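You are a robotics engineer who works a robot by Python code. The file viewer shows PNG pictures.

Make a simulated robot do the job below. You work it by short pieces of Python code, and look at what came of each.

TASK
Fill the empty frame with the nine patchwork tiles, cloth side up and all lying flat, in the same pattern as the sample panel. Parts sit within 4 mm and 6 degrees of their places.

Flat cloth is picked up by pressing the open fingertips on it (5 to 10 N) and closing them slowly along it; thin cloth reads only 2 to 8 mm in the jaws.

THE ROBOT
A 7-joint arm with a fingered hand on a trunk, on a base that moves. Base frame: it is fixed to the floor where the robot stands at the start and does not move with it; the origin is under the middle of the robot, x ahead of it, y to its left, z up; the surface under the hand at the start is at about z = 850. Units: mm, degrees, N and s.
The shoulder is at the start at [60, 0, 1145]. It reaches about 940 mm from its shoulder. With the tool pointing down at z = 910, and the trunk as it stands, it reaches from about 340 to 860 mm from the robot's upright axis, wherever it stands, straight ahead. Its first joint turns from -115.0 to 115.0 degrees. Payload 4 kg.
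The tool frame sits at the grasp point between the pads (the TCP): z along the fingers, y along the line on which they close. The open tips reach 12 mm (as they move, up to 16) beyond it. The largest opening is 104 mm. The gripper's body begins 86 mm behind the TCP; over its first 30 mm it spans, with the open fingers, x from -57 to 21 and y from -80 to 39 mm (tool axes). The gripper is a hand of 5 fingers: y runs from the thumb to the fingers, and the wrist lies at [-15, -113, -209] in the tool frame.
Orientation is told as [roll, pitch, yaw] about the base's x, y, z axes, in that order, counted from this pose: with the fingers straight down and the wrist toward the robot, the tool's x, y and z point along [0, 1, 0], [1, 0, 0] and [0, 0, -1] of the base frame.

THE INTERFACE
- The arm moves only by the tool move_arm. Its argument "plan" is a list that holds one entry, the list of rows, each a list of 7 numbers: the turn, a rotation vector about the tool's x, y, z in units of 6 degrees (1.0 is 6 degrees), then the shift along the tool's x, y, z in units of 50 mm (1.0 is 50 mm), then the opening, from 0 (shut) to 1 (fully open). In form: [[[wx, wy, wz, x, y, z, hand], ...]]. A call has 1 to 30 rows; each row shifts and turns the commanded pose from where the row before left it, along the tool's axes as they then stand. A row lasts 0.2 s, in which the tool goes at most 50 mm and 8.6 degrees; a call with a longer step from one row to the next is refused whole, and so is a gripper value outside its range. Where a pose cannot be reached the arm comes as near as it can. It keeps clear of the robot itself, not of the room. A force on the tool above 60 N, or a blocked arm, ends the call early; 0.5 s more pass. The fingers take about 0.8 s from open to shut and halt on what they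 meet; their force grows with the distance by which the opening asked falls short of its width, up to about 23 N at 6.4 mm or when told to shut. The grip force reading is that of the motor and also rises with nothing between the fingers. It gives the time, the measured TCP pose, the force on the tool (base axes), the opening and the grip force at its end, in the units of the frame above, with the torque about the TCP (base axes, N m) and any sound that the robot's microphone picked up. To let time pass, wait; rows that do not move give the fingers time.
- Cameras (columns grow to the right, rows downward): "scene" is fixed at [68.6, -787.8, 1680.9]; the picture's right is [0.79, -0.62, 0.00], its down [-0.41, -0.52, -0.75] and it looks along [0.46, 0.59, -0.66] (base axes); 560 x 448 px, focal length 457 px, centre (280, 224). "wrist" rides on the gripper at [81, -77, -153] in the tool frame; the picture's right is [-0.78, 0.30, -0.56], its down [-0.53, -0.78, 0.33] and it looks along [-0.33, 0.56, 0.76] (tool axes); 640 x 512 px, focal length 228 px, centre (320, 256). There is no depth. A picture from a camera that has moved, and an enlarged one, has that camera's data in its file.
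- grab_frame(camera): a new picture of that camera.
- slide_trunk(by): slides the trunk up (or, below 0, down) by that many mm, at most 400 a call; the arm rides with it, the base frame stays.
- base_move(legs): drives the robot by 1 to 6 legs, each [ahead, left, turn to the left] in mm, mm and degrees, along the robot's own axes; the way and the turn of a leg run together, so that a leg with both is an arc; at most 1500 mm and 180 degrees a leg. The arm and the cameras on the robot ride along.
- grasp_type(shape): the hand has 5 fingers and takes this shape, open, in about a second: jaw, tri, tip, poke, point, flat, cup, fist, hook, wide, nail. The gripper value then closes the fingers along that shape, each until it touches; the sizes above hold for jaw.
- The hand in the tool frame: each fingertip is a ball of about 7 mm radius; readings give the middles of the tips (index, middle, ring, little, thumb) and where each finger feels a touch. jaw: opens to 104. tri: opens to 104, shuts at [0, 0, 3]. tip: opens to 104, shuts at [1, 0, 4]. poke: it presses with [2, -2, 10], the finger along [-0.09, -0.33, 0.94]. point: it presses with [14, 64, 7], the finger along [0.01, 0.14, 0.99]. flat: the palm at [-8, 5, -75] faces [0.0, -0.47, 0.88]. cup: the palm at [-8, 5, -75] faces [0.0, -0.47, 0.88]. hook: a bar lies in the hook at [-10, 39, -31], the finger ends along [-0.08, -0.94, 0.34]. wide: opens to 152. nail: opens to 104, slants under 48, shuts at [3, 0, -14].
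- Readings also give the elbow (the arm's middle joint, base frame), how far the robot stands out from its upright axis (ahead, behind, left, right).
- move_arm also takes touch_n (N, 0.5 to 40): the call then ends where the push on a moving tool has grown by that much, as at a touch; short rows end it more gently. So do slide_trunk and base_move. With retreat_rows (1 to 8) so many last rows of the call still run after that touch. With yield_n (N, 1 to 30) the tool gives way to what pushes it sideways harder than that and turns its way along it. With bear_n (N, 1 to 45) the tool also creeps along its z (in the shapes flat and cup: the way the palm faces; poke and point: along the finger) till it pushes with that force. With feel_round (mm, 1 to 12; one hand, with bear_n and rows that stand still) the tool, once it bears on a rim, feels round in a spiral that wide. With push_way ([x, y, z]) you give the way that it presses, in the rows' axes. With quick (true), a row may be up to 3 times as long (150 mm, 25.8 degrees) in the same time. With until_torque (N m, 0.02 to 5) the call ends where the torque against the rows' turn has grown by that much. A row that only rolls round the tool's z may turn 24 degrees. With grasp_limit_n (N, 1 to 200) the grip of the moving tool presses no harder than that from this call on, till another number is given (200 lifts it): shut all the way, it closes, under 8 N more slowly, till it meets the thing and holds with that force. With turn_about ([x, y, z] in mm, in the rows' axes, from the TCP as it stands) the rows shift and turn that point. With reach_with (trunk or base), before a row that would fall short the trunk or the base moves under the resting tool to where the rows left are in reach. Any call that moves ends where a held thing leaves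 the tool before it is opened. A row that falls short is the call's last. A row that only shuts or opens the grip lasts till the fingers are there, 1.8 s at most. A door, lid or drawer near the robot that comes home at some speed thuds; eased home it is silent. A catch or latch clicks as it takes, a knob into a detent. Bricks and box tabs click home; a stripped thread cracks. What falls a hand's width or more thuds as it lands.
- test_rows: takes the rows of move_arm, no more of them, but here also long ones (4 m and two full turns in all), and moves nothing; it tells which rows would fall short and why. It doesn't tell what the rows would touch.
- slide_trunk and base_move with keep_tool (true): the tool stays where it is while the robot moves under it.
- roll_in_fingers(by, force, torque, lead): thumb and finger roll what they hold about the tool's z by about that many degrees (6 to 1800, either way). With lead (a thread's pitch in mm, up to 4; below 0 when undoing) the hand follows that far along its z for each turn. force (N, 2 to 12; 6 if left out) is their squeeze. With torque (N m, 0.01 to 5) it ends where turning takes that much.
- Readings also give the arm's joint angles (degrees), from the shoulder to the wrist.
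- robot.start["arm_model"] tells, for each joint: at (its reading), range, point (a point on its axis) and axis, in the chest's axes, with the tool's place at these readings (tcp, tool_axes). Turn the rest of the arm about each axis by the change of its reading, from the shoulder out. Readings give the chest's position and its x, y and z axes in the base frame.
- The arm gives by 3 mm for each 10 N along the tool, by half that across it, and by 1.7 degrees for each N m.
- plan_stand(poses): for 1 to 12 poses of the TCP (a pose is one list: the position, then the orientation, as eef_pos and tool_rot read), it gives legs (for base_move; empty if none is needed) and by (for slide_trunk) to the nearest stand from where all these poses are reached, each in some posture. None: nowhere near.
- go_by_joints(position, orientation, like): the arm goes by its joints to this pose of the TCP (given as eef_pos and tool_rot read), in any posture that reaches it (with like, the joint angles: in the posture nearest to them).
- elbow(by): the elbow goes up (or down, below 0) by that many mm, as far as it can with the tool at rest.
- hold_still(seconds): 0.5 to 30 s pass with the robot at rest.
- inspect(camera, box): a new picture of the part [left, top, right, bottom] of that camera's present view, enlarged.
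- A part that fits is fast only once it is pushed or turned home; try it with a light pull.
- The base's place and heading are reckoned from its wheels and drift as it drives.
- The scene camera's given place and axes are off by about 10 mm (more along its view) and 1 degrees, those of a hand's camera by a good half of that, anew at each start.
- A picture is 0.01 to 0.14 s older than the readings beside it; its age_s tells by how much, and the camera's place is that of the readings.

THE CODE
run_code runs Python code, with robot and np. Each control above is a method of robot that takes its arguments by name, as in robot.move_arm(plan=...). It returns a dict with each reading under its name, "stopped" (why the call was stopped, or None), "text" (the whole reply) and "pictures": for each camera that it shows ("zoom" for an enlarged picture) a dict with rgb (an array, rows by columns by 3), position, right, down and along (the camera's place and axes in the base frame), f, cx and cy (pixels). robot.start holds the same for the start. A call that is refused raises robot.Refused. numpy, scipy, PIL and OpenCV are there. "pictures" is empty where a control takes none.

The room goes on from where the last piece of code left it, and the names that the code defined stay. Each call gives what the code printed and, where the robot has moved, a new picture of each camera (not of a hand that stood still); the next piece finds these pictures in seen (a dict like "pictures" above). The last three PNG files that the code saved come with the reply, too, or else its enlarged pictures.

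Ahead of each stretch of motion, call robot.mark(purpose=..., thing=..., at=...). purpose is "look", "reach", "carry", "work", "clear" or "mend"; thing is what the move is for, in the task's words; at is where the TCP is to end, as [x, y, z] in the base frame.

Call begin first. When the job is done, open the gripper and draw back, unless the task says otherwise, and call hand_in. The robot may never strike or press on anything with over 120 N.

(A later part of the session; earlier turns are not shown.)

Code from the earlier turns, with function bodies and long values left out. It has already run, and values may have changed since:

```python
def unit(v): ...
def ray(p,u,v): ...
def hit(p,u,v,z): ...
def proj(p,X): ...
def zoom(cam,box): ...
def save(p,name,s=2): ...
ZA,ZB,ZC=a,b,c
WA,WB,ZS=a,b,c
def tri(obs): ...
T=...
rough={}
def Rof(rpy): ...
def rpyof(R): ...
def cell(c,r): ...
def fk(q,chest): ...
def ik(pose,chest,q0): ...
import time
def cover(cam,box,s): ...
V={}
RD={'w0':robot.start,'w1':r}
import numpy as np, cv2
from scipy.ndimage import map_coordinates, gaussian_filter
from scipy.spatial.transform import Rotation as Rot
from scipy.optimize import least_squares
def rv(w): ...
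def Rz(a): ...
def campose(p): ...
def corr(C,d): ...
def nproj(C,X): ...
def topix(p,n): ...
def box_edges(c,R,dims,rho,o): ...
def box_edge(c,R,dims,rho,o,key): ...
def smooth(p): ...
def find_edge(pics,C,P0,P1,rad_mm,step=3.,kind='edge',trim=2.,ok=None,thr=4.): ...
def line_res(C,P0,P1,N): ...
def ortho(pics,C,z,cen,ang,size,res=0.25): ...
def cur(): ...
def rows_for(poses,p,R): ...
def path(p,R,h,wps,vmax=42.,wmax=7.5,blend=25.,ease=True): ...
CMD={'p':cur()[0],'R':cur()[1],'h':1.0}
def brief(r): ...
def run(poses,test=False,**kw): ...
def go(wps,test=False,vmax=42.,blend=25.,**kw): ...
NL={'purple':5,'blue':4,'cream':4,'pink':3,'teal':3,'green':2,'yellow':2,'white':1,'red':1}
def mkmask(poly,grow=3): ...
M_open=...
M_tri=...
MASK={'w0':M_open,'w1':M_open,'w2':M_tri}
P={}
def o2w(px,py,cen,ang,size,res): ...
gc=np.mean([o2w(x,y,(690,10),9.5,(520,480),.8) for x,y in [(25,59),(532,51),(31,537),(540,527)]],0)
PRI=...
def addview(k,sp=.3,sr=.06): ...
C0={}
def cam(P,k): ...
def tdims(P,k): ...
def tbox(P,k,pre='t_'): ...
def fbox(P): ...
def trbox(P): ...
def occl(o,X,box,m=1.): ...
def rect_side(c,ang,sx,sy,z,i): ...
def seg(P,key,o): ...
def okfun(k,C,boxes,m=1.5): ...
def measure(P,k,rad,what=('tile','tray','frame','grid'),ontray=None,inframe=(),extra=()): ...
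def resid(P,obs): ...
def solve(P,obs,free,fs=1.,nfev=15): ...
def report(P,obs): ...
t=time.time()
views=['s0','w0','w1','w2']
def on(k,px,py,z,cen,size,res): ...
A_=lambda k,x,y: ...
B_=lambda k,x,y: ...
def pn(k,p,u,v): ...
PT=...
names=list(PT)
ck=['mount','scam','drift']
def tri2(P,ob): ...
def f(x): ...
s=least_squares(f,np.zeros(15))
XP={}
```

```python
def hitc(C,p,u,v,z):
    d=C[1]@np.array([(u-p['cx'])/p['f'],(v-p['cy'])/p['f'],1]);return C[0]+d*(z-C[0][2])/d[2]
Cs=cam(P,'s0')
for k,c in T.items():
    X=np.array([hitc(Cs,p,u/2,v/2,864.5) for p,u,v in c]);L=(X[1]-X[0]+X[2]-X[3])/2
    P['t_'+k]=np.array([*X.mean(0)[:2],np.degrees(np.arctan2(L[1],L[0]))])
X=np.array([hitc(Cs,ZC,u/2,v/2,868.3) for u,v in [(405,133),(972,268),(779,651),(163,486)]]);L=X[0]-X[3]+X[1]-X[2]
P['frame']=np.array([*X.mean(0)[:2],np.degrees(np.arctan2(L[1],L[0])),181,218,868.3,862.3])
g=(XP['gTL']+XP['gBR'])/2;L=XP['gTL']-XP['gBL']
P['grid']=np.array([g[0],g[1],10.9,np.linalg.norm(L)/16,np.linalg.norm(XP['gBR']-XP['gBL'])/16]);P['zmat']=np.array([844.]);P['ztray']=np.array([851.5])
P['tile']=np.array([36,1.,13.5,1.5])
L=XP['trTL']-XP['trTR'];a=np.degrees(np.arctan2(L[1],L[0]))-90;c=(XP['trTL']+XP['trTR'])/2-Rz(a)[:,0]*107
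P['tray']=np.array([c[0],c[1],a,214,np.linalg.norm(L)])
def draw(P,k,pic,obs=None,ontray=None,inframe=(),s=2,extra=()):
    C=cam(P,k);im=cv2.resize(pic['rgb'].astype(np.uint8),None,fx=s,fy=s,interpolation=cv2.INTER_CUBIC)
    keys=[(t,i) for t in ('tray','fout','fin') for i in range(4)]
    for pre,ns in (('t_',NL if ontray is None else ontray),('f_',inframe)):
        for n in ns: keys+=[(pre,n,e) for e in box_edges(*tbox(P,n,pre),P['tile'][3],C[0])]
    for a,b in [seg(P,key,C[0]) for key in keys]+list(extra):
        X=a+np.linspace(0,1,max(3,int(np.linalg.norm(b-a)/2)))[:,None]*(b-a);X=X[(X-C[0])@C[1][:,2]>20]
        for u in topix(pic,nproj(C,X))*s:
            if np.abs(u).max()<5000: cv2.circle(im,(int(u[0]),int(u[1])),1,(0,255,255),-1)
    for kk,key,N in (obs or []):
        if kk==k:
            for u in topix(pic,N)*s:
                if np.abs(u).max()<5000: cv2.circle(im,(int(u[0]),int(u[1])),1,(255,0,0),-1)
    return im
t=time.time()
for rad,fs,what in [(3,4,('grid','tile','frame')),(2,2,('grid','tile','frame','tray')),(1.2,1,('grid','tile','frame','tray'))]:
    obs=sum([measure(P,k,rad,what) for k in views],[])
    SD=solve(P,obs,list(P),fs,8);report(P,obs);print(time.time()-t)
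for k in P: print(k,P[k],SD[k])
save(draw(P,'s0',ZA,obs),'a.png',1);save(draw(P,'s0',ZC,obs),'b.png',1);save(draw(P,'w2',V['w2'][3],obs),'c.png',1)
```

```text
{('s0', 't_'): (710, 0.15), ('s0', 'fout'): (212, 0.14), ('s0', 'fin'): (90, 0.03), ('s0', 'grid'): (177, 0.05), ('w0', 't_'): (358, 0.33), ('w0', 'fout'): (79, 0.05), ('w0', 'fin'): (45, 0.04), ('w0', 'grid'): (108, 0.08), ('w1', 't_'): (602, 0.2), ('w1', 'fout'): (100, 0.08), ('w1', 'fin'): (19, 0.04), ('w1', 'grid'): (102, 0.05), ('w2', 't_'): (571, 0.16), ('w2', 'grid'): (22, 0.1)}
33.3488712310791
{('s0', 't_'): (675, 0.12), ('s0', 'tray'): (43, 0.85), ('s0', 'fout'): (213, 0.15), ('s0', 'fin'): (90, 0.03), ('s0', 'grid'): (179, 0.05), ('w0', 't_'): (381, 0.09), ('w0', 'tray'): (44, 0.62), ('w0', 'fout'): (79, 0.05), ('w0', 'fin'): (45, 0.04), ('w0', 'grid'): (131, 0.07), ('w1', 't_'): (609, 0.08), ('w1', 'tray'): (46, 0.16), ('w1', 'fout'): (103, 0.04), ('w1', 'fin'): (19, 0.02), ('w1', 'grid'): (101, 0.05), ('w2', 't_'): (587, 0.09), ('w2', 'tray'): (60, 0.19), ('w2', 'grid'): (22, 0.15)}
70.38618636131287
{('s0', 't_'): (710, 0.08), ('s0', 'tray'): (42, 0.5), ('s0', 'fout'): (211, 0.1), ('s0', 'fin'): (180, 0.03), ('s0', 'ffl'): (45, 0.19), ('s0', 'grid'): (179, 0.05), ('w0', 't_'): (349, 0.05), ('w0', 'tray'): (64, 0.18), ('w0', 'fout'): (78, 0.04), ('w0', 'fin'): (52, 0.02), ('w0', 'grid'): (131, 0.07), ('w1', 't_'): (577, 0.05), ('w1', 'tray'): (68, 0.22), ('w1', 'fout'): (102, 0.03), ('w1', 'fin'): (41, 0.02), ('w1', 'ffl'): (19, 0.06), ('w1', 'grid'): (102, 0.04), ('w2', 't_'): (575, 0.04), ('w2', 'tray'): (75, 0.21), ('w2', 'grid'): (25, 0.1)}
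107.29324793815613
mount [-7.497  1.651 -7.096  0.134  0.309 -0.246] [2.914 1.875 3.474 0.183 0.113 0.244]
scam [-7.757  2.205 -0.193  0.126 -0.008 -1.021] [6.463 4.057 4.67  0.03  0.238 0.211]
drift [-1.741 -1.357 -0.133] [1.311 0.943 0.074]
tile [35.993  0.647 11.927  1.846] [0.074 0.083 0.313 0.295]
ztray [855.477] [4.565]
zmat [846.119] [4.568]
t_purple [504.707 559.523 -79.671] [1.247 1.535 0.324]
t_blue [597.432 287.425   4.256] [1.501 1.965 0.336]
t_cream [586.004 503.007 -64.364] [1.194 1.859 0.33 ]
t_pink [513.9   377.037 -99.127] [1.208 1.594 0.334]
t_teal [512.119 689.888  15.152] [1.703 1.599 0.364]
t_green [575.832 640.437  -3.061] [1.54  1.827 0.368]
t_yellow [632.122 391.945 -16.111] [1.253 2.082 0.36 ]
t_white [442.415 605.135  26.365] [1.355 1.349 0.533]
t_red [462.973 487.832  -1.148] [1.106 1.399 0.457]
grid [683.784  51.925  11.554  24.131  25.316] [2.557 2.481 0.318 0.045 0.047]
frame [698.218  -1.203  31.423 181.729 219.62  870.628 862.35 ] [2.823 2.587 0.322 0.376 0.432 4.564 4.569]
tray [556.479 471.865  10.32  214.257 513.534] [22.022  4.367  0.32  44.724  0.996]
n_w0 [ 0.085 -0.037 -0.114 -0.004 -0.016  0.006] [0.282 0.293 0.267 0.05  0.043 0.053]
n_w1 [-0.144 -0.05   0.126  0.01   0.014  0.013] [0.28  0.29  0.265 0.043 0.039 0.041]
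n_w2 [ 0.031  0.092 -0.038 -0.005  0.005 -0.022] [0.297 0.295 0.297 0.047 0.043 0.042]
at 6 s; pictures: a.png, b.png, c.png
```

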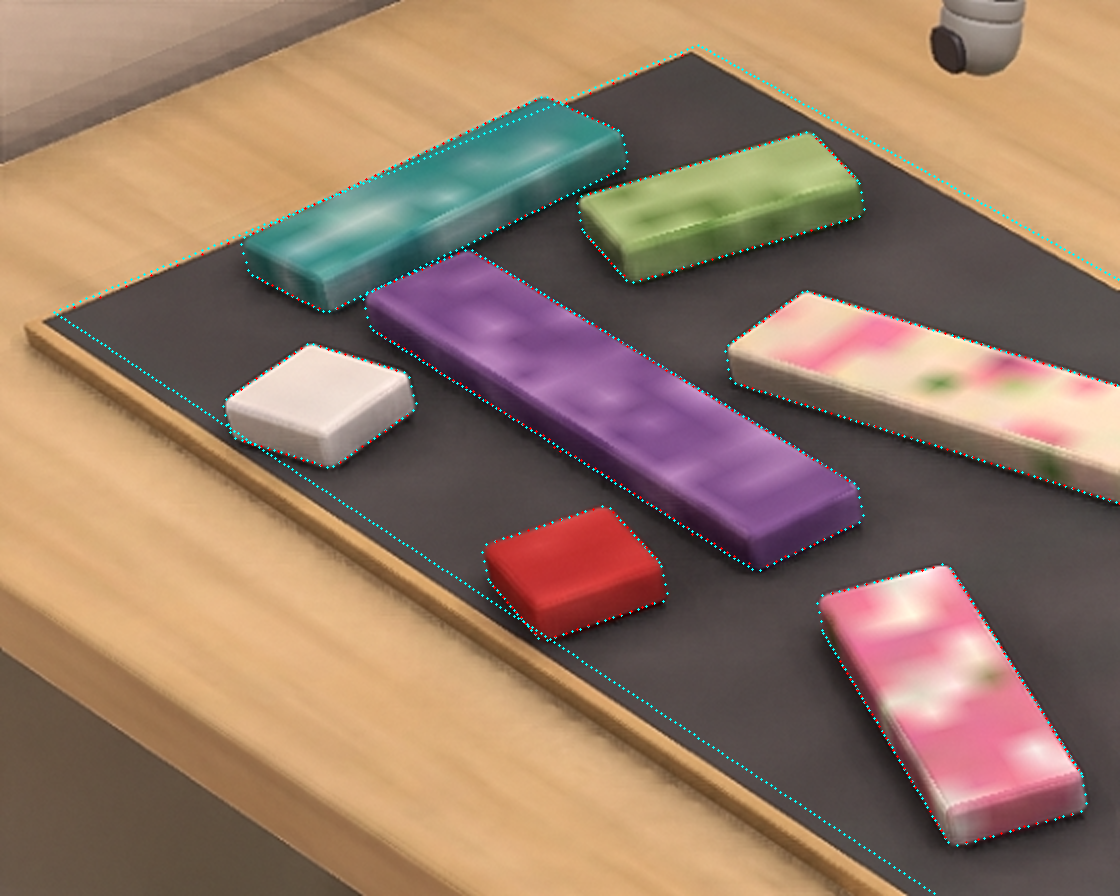

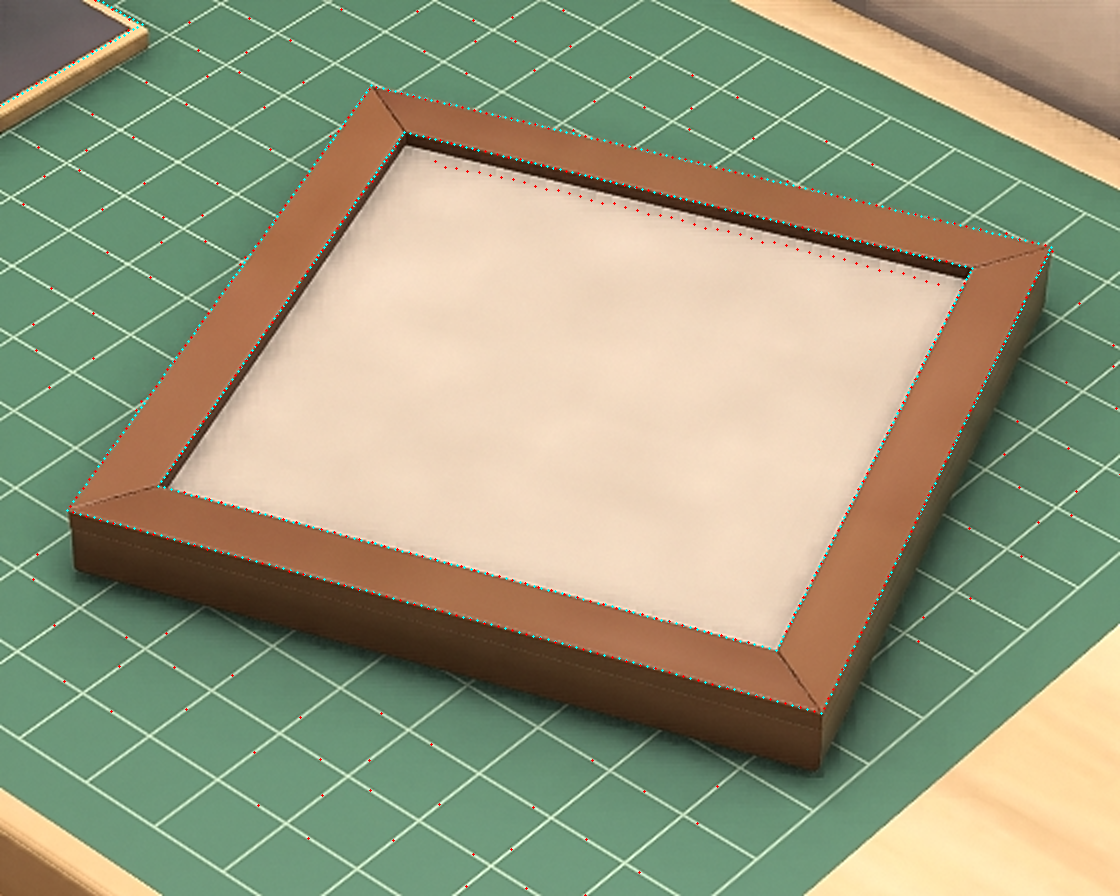

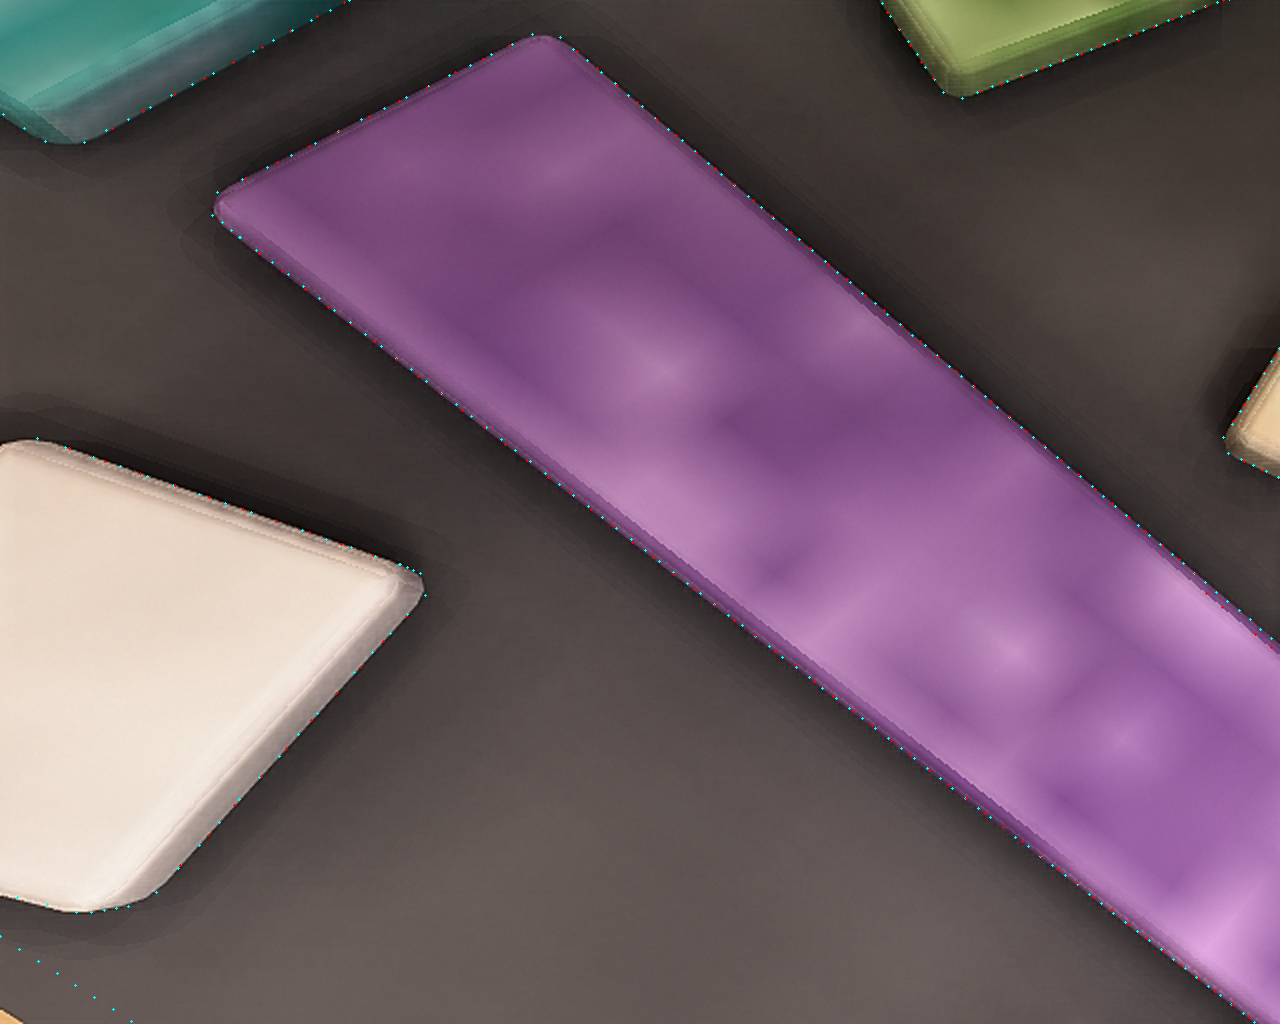

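```python
MNT_p=np.array([81.2,-77.0,-153.2]);MNT_R=rv([-38.55,38.6,143.68])
def toolpose(k):
    o,Rc=campose(V[k][0]) if isinstance(k,str) else campose(k)
    R=Rc@MNT_R.T;return o-R@MNT_p,R
print(toolpose('w2')[0],rpyof(toolpose('w2')[1]))
def circ_pts(pic,c,r,a0,a1,rad=6,n=24):
    im=smooth(pic);out=[]
    for a in np.radians(np.linspace(a0,a1,n)):
        d=np.array([np.cos(a),np.sin(a)]);ss=np.arange(r-rad,r+rad,.25);pts=np.array(c)+ss[:,None]*d
        pr=np.stack([map_coordinates(im[...,i],[pts[:,1]-.5,pts[:,0]-.5],order=1) for i in range(3)],1)
        g=np.linalg.norm(pr[4:]-pr[:-4],axis=1);k=np.argmax(g);out.append(np.array(c)+ss[k+2]*d)
    return (np.array(out)-[pic['cx'],pic['cy']])/pic['f']
pw,ps=V['w2f'][0],V['s2'][0]
TIPOBS=[('w2',('tip','w2',0),circ_pts(pw,(208,145),20.5,55,200,3)),('w2',('tip','w2',1),circ_pts(pw,(251.5,174.5),21.5,50,165,3)),('w2',('tip','w2',4),circ_pts(pw,(147.5,391),27,165,235,3)),
('s0',('tip','w2',0),circ_pts(ps,(341.5,199),13,65,190,2.5)),('s0',('tip','w2',1),circ_pts(ps,(372,207),14.5,95,190,2.5)),('s0',('tip','w2',4),circ_pts(ps,(261,270),15,-20,60,2.5))]
P['rtip']=np.array([7.2,7.5,8.3]);PRI['rtip']=(np.array([7.3,7.5,8.3]),np.array([.6,.6,.6]))
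def tipX(k,i):
    p,R=toolpose(k);return p+R@np.array(RD[k]['fingertips'][i])
def resid(P,obs):
    cs={};out=[]
    for k,key,N in obs:
        if k not in cs: cs[k]=cam(P,k)
        C=cs[k]
        if key[0]=='tip':
            d=np.c_[N,np.ones(len(N))]@C[1].T;d/=np.linalg.norm(d,axis=1)[:,None]
            out.append(np.linalg.norm(np.cross(d,tipX(key[1],key[2])-C[0]),axis=1)-P['rtip'][min(key[2],2)])
        else: out.append(line_res(C,*seg(P,key,C[0]),N))
    return out
for k in ('w0','w1','w2'): addview(k,.15,.03)
P['frame'][6]=P['frame'][5]-5.2
obs=sum([measure(P,k,1.2,('grid','tile','frame')) for k in views],[])+TIPOBS
free=[k for k in P if k!='tray']
SD=solve(P,obs,free,6,8);SD=solve(P,obs,free,1.5,10);report(P,obs)
for k in free: print(k,P[k],SD[k])
def drawtips(P,k,pic,st,s=2):
    im=draw(P,k,pic,TIPOBS,s=s);C=cam(P,k)
    for i in (0,1,4):
        X=tipX(st,i);u=topix(pic,nproj(C,X))*s;rr=P['rtip'][min(i,2)]*pic['f']/((X-C[0])@C[1][:,2])*s
        cv2.circle(im,(int(u[0]),int(u[1])),int(rr),(0,255,0),1)
    return im
save(drawtips(P,'w2',pw,'w2'),'a.png',1);save(drawtips(P,'s0',ps,'w2'),'b.png',1)
```

```text
[600.701 502.615 935.28 ] [ 0.118 -0.109 24.536]
{('s0', 't_'): (713, 0.08), ('s0', 'fout'): (212, 0.11), ('s0', 'fin'): (180, 0.03), ('s0', 'ffl'): (90, 0.11), ('s0', 'grid'): (179, 0.05), ('w0', 't_'): (319, 0.04), ('w0', 'fout'): (79, 0.04), ('w0', 'fin'): (52, 0.04), ('w0', 'ffl'): (10, 0.01), ('w0', 'grid'): (132, 0.07), ('w1', 't_'): (595, 0.05), ('w1', 'fout'): (102, 0.04), ('w1', 'fin'): (41, 0.03), ('w1', 'ffl'): (21, 0.02), ('w1', 'grid'): (102, 0.06), ('w2', 't_'): (583, 0.05), ('w2', 'grid'): (25, 0.1), ('w2', 'tip'): (72, 0.09), ('s0', 'tip'): (72, 0.24)}
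mount [-4.496  0.188 -9.537  0.07   0.352 -0.127] [0.296 0.354 0.438 0.077 0.045 0.092]
scam [-9.798  0.065 -4.473  0.118  0.104 -0.924] [2.785 0.999 1.699 0.029 0.09  0.08 ]
drift [-2.333 -1.204 -0.135] [0.643 0.542 0.04 ]
tile [36.018  0.675 11.669  1.615] [0.045 0.08  0.347 0.319]
ztray [859.306] [0.414]
zmat [849.811] [0.404]
t_purple [505.694 559.072 -79.817] [0.314 0.267 0.135]
t_blue [597.896 286.514   4.143] [0.491 0.265 0.152]
t_cream [586.946 502.321 -64.507] [0.272 0.192 0.148]
t_pink [514.457 376.423 -99.276] [0.345 0.26  0.156]
t_teal [513.473 689.604  15.008] [0.512 0.355 0.209]
t_green [577.108 639.925  -3.202] [0.423 0.259 0.216]
t_yellow [632.814 391.036 -16.28 ] [0.338 0.227 0.201]
t_white [443.466 604.904  26.204] [0.389 0.383 0.421]
t_red [463.73  487.429  -1.323] [0.282 0.316 0.326]
grid [683.663  50.691  11.41   24.15   25.328] [0.95  0.495 0.117 0.025 0.029]
frame [697.987  -2.523  31.268 181.823 219.776 874.326 869.559] [1.06  0.552 0.128 0.256 0.276 0.41  0.429]
n_w0 [ 0.047 -0.024 -0.064 -0.001 -0.01   0.004] [0.144 0.148 0.14  0.027 0.024 0.028]
n_w1 [-0.086 -0.111  0.022  0.012  0.006  0.02 ] [0.141 0.132 0.129 0.023 0.022 0.022]
n_w2 [ 0.035  0.135  0.033 -0.01   0.005 -0.024] [0.146 0.135 0.141 0.025 0.024 0.022]
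rtip [7.102 7.478 8.016] [0.259 0.264 0.199]
at 6 s; pictures: a.png, b.png
```

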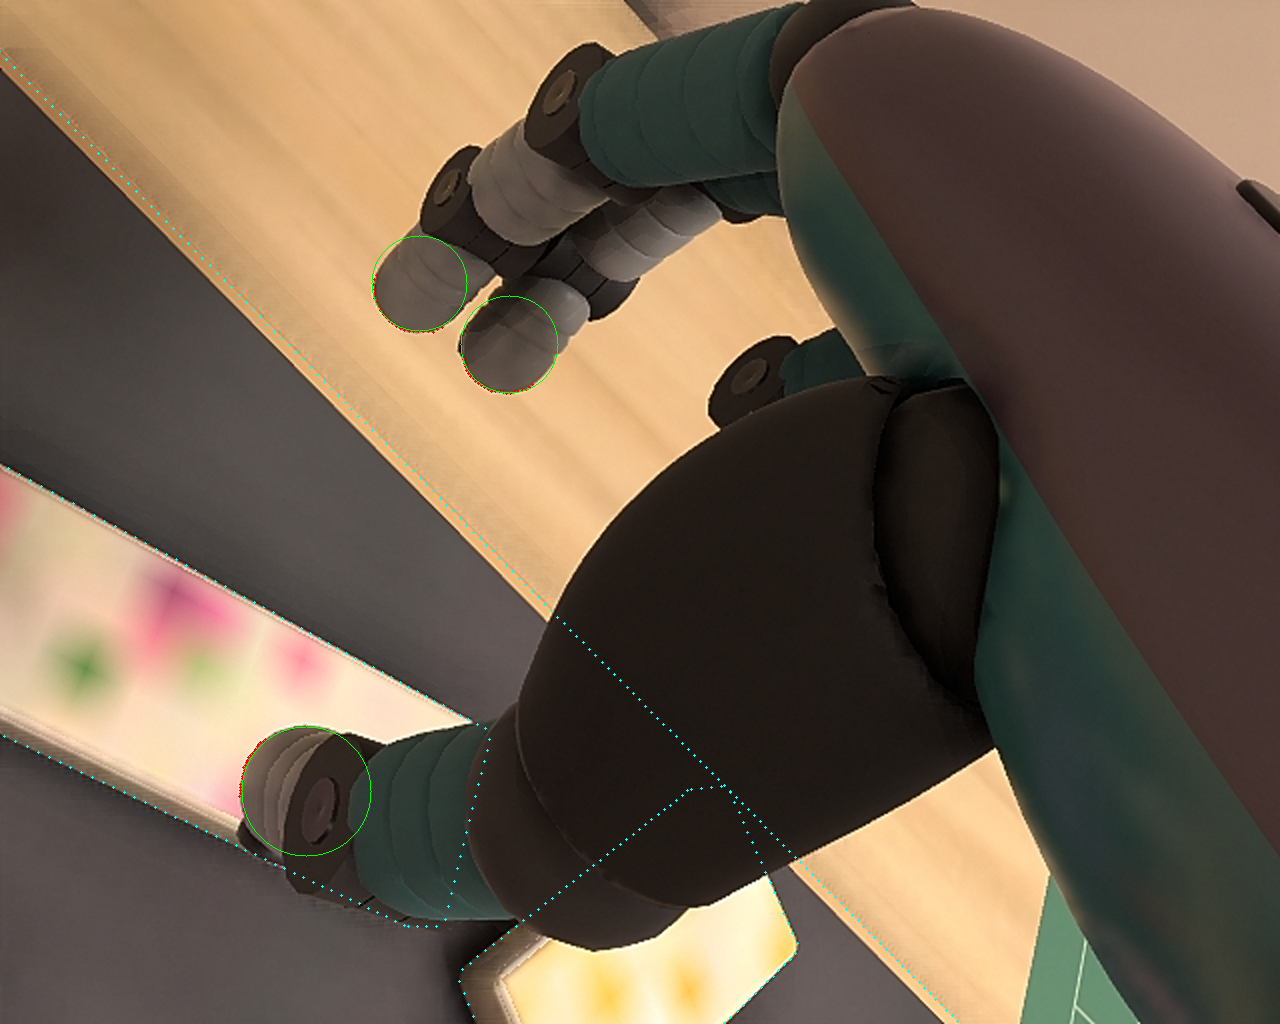

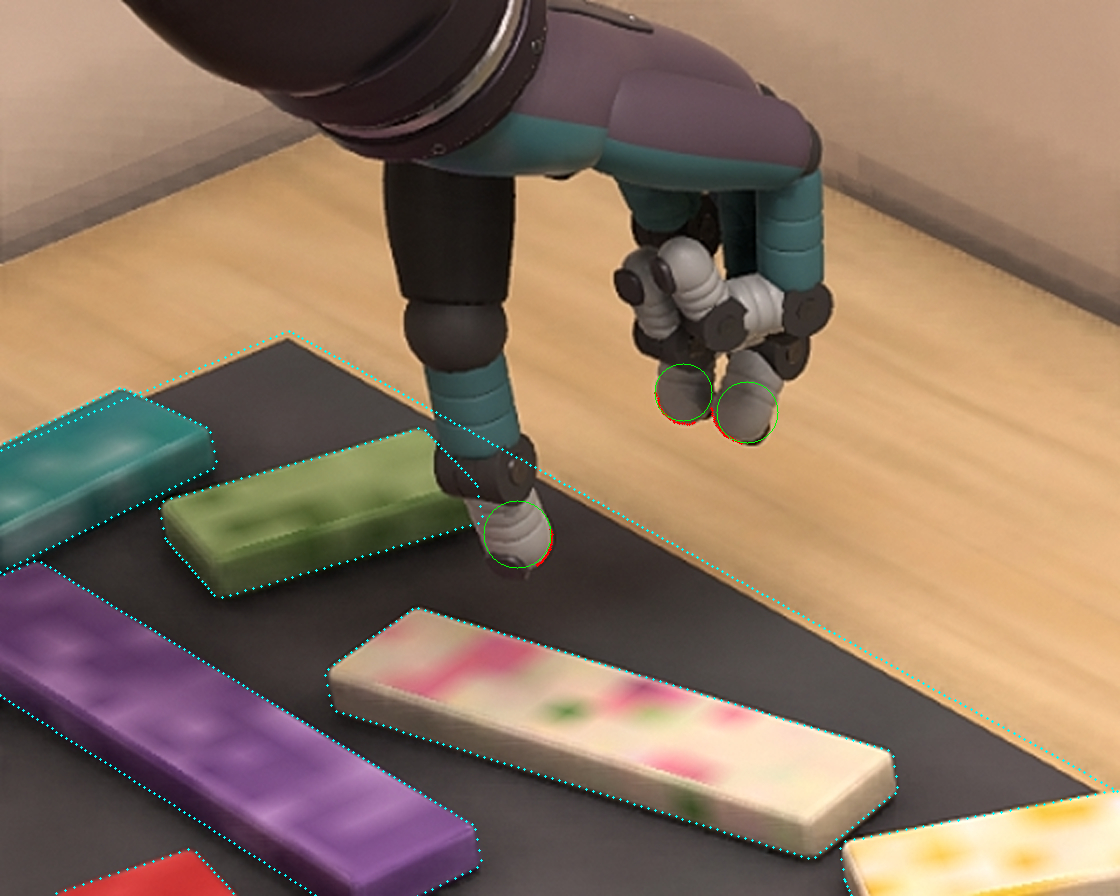

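```python
def sync():
    pic=robot.grab_frame(camera='wrist')['pictures']['wrist']
    p,R=toolpose(pic);np.set_printoptions(precision=2)
    print('   actual',p,rpyof(R),' minus cmd',p-CMD['p'],Rot.from_matrix(R@CMD['R'].T).as_rotvec(degrees=True))
    CMD['p'],CMD['R']=p,R
    return p,R
sync()
x,y,a=P['t_cream'];g=np.array([x,y,873.2]);Rg=Rof([0,0,a+90])
robot.mark(purpose='reach',thing='cream tile',at=g.tolist())
r=go([(g+[0,0,22],Rg,0.48),(g,Rg,0.48)],vmax=25,blend=10)
sync()
V['g1']=[zoom('wrist',[240,215,400,375])];RD['g1']=r;addview('g1',.15,.03)
save(draw(P,'g1',V['g1'][0]),'a.png',1)
save(zoom('scene',[125,105,205,169]),'b.png')
```

```text
actual [600.7  502.62 935.28] [ 0.12 -0.11 24.54]  minus cmd [-0.3  -0.38  0.28] [ 0.15 -0.05  0.04]
stopped None; time_s 7.1; eef_pos [587.5, 501.5, 873.6]; tool_rot [-0.2, 0.0, 25.4]; wrist_force [0.2, -0.6, -0.8]; moment [-0.01, -0.02, -0.02]; finger_gap 49.3; grip_force 0.0; fingertips [[9.0, 32.8, 4.8], [-9.0, 32.0, 3.9], [-25.1, -6.8, -54.5], [-36.0, -7.8, -61.4], [0.5, -31.5, 2.4]]; joint angles [-48.2, 48.9, -21.1, 102.7, -48.0, -9.9, 63.7]; ["joints allow a turn about the tool's z of: [180.0, -350.0]"]
   actual [586.39 499.9  873.94] [-0.32  0.01 25.35]  minus cmd [-0.56 -2.42  0.74] [-0.29 -0.13 -0.14]
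at 7 s; pictures: scene, wrist, a.png, b.png
```

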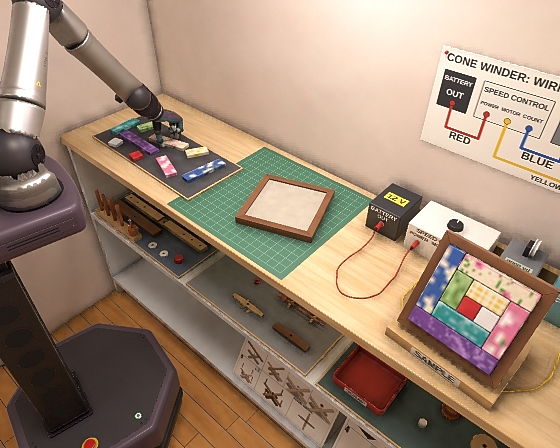

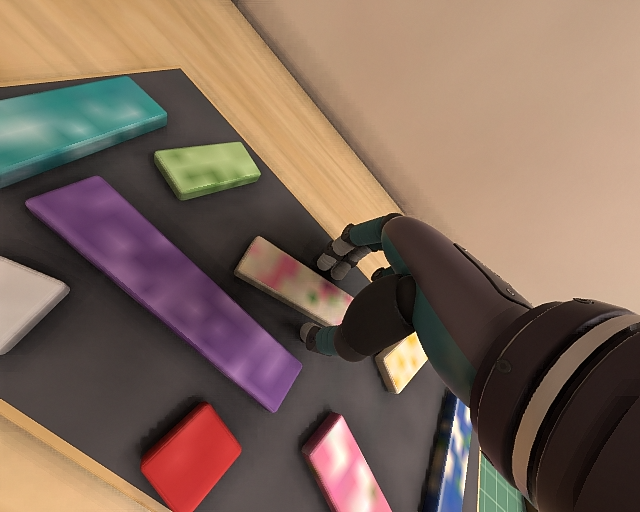

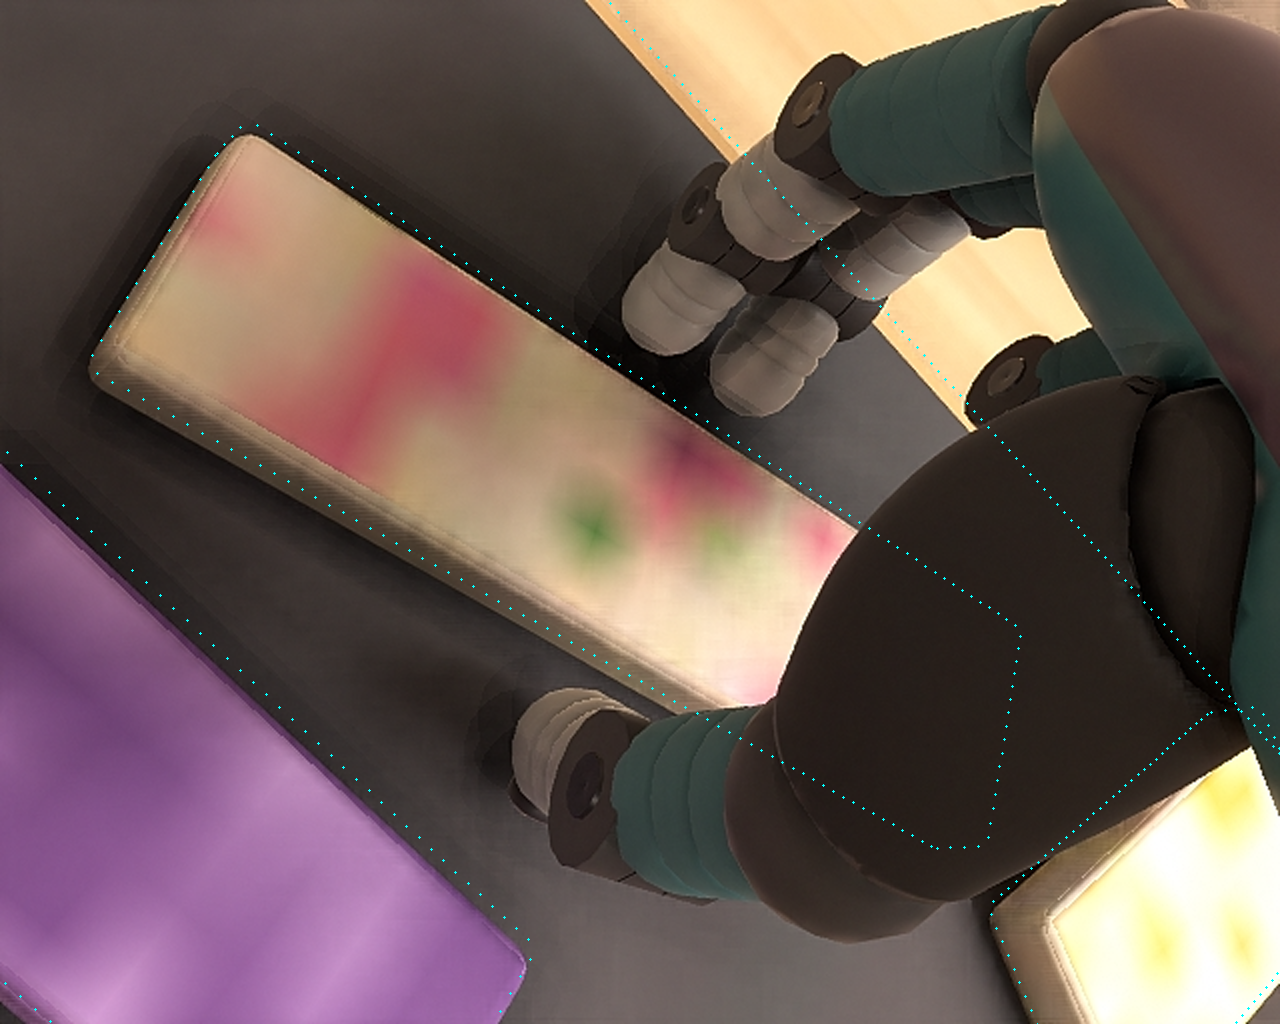

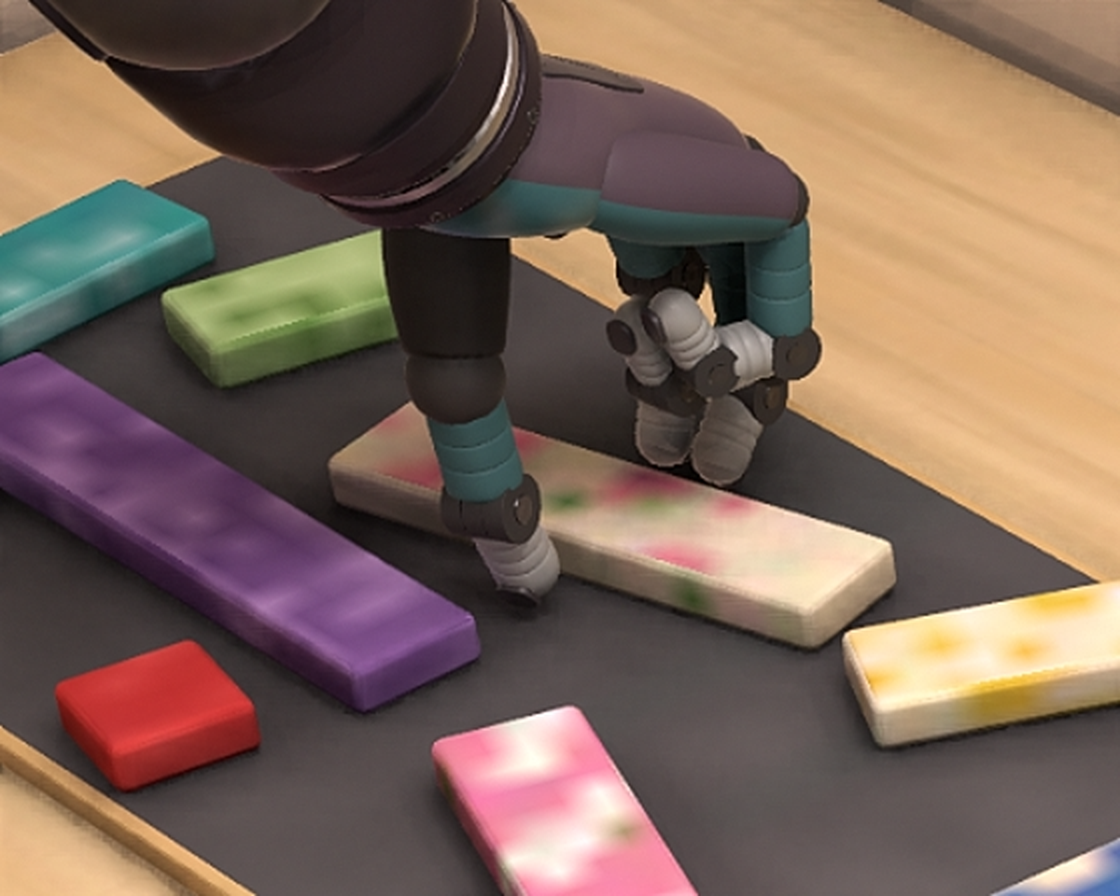

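```python
for p in (V['g1'][0],seen['wrist'],robot.grab_frame(camera='wrist')['pictures']['wrist']):
    a,b=toolpose(p);print(a,rpyof(b),p['age_s'])
V['g1b']=[zoom('wrist',[240,215,400,375])];RD['g1b']=r;addview('g1b',.15,.03)
save(draw(P,'g1b',V['g1b'][0]),'a.png',1)
```

```text
[586.39 499.9  873.94] [-0.32  0.01 25.35] 0.03
[586.39 499.9  873.94] [-0.32  0.01 25.35] 0.03
[586.39 499.9  873.94] [-0.32  0.01 25.35] 0.03
at 7 s; pictures: a.png
```

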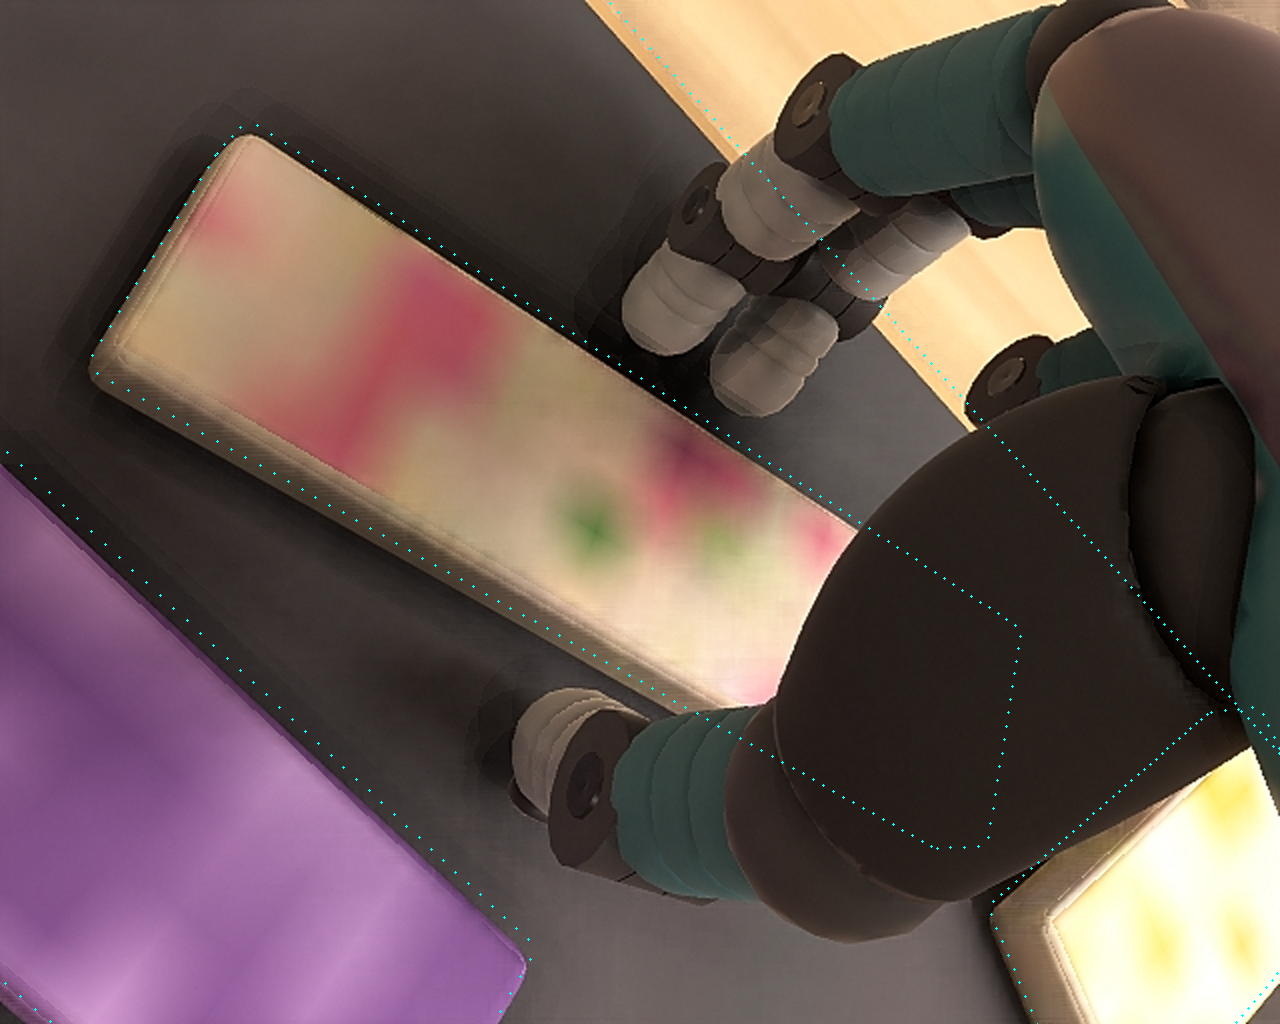

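```python
V['g1']=cover('wrist',[0,60,480,512],3)+V['g1b']
sg1=zoom('scene',[125,105,205,169])
MASK['g1']=M_tri
del P['n_g1b']
def addview(k,sp=1.,sr=.15):
    P['n_'+k]=np.zeros(6);PRI['n_'+k]=(np.zeros(6),np.array([sp]*3+[sr]*3))
for k in ('w0','w1','w2','g1'): addview(k)
T0={}
def tool(P,k):
    if k not in T0: T0[k]=toolpose(k)
    p,R=T0[k];n=P['n_'+k]
    p=p+n[:3];R=rv(n[3:])@R
    if k=='w0':
        Q=Rz(P['drift'][2]);p=Q@p+np.array([*P['drift'][:2],0]);R=Q@R
    return p,R
def cam(P,k):
    if k[0]=='s':
        if 's' not in C0: C0['s']=campose(V['s0'][0])
        return corr(C0['s'],P['scam'])
    p,R=tool(P,k);return corr((p+R@MNT_p,R@MNT_R),P['mount'])
def addtips(k):
    f=np.array(RD[k]['fingertips'])[[0,1,4]].ravel();P['tp_'+k]=f.copy();PRI['tp_'+k]=(f,np.full(9,.5))
addtips('w2');addtips('g1')
def tipX(k,i,Q=None):
    Q=P if Q is None else Q
    p,R=tool(Q,k);j=min(i,2);return p+R@Q['tp_'+k][3*j:3*j+3]
def resid(P,obs):
    cs={};out=[]
    for k,key,N in obs:
        if k not in cs: cs[k]=cam(P,k)
        C=cs[k]
        if key[0]=='tip':
            d=np.c_[N,np.ones(len(N))]@C[1].T;d/=np.linalg.norm(d,axis=1)[:,None]
            out.append(np.linalg.norm(np.cross(d,tipX(key[1],key[2],P)-C[0]),axis=1)-P['rtip'][min(key[2],2)])
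        else: out.append(line_res(C,*seg(P,key,C[0]),N))
    return out
pg=V['g1b'][0]
TIPOBS=TIPOBS[:6]+[('g1',('tip','g1',0),circ_pts(pg,(333,155),22.5,55,200,3)),('g1',('tip','g1',1),circ_pts(pg,(378,186),22.5,50,165,3)),('g1',('tip','g1',4),circ_pts(pg,(285,374),29,175,240,3)),
('s0',('tip','g1',0),circ_pts(sg1,(331.5,219.5),13.5,75,190,2.5)),('s0',('tip','g1',1),circ_pts(sg1,(361,228),14.5,110,190,2.5)),('s0',('tip','g1',4),circ_pts(sg1,(264,283.5),15.5,15,60,2.5))]
for rad,fs in [(3,4),(1.2,1.5)]:
    o=measure(P,'g1',rad,('tile',));solve(P,o,['n_g1'],fs)
views=['s0','w0','w1','w2','g1']
OBS={k:[o for o in obs if o[0]==k and o[1][0]!='tip'] for k in views}
OBS['g1']=measure(P,'g1',1.,('tile','grid'))
obs=sum(OBS.values(),[])+TIPOBS
free=[k for k in P if k!='tray']
t=time.time();SD=solve(P,obs,free,2,12);report(P,obs);print(time.time()-t)
for k in free: print(k,P[k],SD[k])
print(tool(P,'g1')[0],rpyof(tool(P,'g1')[1]),[tipX('g1',i) for i in (0,1,4)])
save(drawtips(P,'g1',pg,'g1'),'a.png',1);save(drawtips(P,'s0',sg1,'g1'),'b.png',1)
```

```text
{('s0', 't_'): (713, 0.09), ('s0', 'fout'): (212, 0.12), ('s0', 'fin'): (180, 0.03), ('s0', 'ffl'): (90, 0.1), ('s0', 'grid'): (179, 0.06), ('w0', 't_'): (319, 0.06), ('w0', 'fout'): (79, 0.05), ('w0', 'fin'): (52, 0.03), ('w0', 'ffl'): (10, 0.02), ('w0', 'grid'): (132, 0.07), ('w1', 't_'): (595, 0.06), ('w1', 'fout'): (102, 0.03), ('w1', 'fin'): (41, 0.02), ('w1', 'ffl'): (21, 0.03), ('w1', 'grid'): (102, 0.05), ('w2', 't_'): (583, 0.05), ('w2', 'grid'): (25, 0.1), ('g1', 't_'): (476, 0.04), ('w2', 'tip'): (72, 0.08), ('s0', 'tip'): (144, 0.13), ('g1', 'tip'): (72, 0.06)}
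41.50990080833435
mount [-4.11  0.37 -8.59  0.15  0.29 -0.26] [0.41 0.6  0.73 0.14 0.1  0.18]
scam [-6.42 -1.29 -0.9   0.12 -0.02 -1.05] [5.2  1.76 4.74 0.03 0.17 0.15]
drift [-1.44 -0.77 -0.12] [1.61 1.9  0.15]
tile [35.92  0.69 11.74  1.61] [0.12 0.07 0.32 0.29]
ztray [859.46] [0.81]
zmat [850.08] [0.82]
t_purple [505.69 558.18 -79.64] [0.82 0.78 0.23]
t_blue [598.57 286.55   4.34] [0.92 0.83 0.24]
t_cream [586.93 501.85 -64.31] [0.69 0.64 0.24]
t_pink [515.01 376.06 -99.09] [0.76 0.74 0.24]
t_teal [513.09 688.35  15.18] [1.15 1.03 0.26]
t_green [576.7  639.    -3.04] [0.98 0.85 0.27]
t_yellow [633.04 390.98 -16.11] [0.71 0.67 0.27]
t_white [443.53 603.69  26.39] [0.99 0.99 0.41]
t_red [464.12 486.59  -1.18] [0.78 0.81 0.33]
grid [684.84  51.46  11.59  24.1   25.28] [1.71 1.49 0.22 0.08 0.08]
frame [699.32  -1.61  31.45 181.49 219.37 874.56 869.81] [1.91 1.66 0.23 0.61 0.72 0.77 0.79]
n_w0 [-0.09 -0.05  0.11 -0.01  0.02 -0.01] [0.97 0.98 0.65 0.08 0.08 0.14]
n_w1 [-0.01  0.41 -0.37 -0.02 -0.04 -0.  ] [0.64 0.63 0.64 0.08 0.08 0.08]
n_w2 [-0.63 -0.6   0.14 -0.02 -0.03  0.02] [0.61 0.6  0.58 0.08 0.09 0.08]
rtip [6.89 7.17 8.09] [0.25 0.29 0.24]
n_g1 [0.77 0.19 0.1  0.02 0.03 0.02] [0.61 0.6  0.7  0.08 0.09 0.08]
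tp_w2 [  8.77  36.07   3.75  -8.66  36.55   4.26   0.33 -36.93   3.26] [0.3  0.35 0.37 0.31 0.35 0.37 0.3  0.37 0.38]
tp_g1 [  8.59  32.45   4.45  -8.52  32.1    4.18   0.5  -31.71   2.45] [0.29 0.35 0.37 0.3  0.35 0.37 0.29 0.38 0.36]
[587.16 500.1  874.04] [-0.29  0.03 25.37] [array([612.81, 521.74, 869.54]), array([619.83, 506.14, 869.89]), array([558.3 , 486.95, 871.61])]
at 7 s; pictures: a.png, b.png
```

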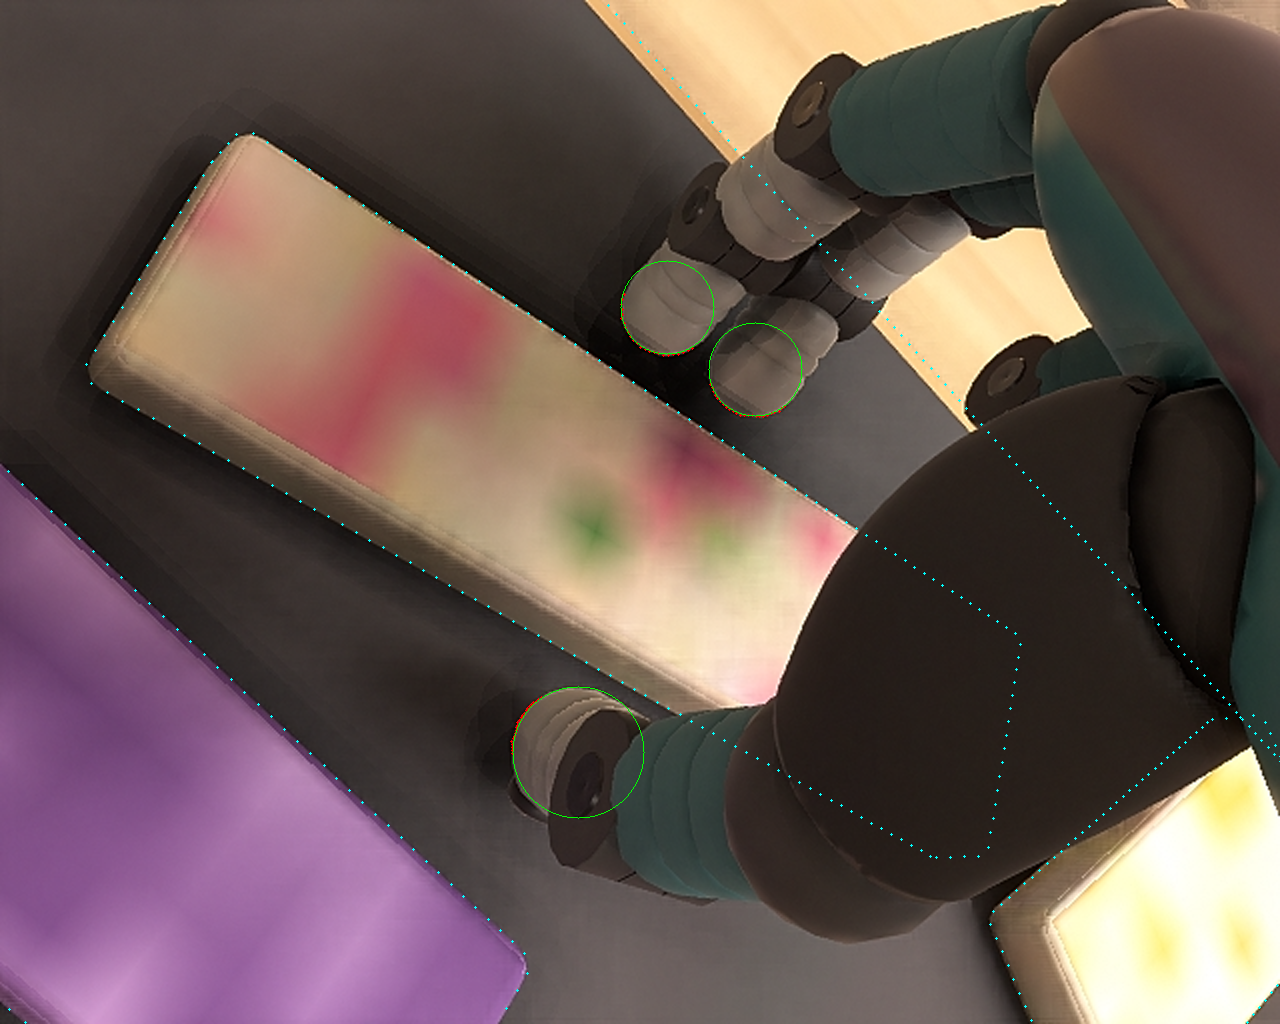

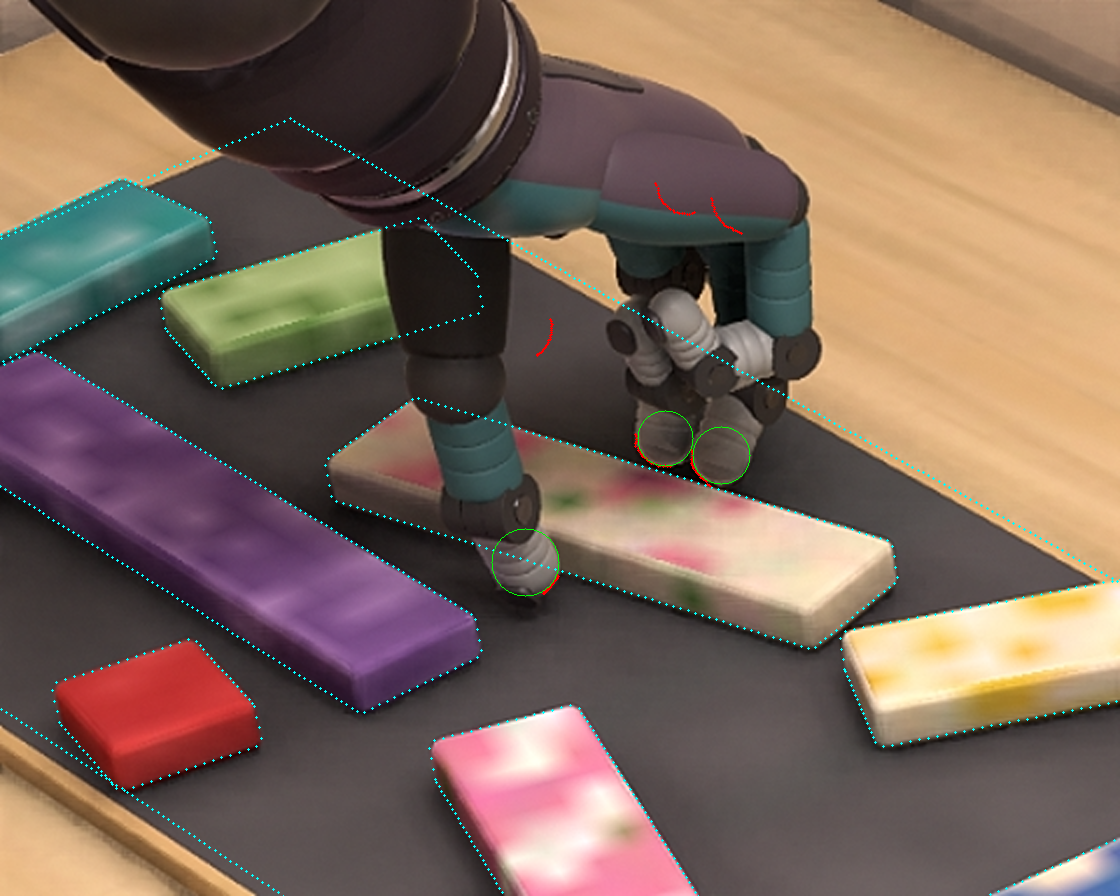

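```python
CMD['p'],CMD['R']=tool(P,'g1')
x,y,a=P['t_cream'];g=np.array([x,y,872.8]);Rg=Rof([0,0,a+90])
r=run([(g,Rg,0.42),(g,Rg,0.0),(g,Rg,0.0)],grasp_limit_n=8)
V['g2']=cover('wrist',[0,60,480,512],3)+[zoom('wrist',[220,215,380,343])];RD['g2']=r;addview('g2');MASK['g2']=M_tri
print(toolpose('g2')[0])
save(draw(P,'g2',V['g2'][-1]),'a.png',1)
sg2=zoom('scene',[125,105,205,169]);save(draw(P,'s0',sg2),'b.png',1)
```

```text
stopped None; time_s 9.1; eef_pos [585.8, 501.9, 873.0]; tool_rot [0.3, 0.2, 25.8]; wrist_force [1.1, -0.7, -1.3]; moment [-0.01, -0.01, 0.02]; finger_gap 31.1; grip_force 8.6; fingertips [[8.4, 22.1, 4.5], [-9.5, 21.4, 3.8], [-24.7, -7.4, -62.9], [-36.3, -6.5, -67.6], [0.7, -23.7, 2.8]]; joint angles [-47.1, 48.8, -19.6, 102.4, -49.1, -9.6, 63.7]; ['mean force: [0.17, -0.08, 0.15]', 'touch: [[8.0, 17.0, 4.1], [-8.3, 16.3, 4.3], -, -, [1.1, -19.5, 2.9]]', "joints allow a turn about the tool's z of: [180.0, -350.0]"]
[587.9  502.55 872.97]
at 9 s; pictures: scene, wrist, a.png, b.png
```

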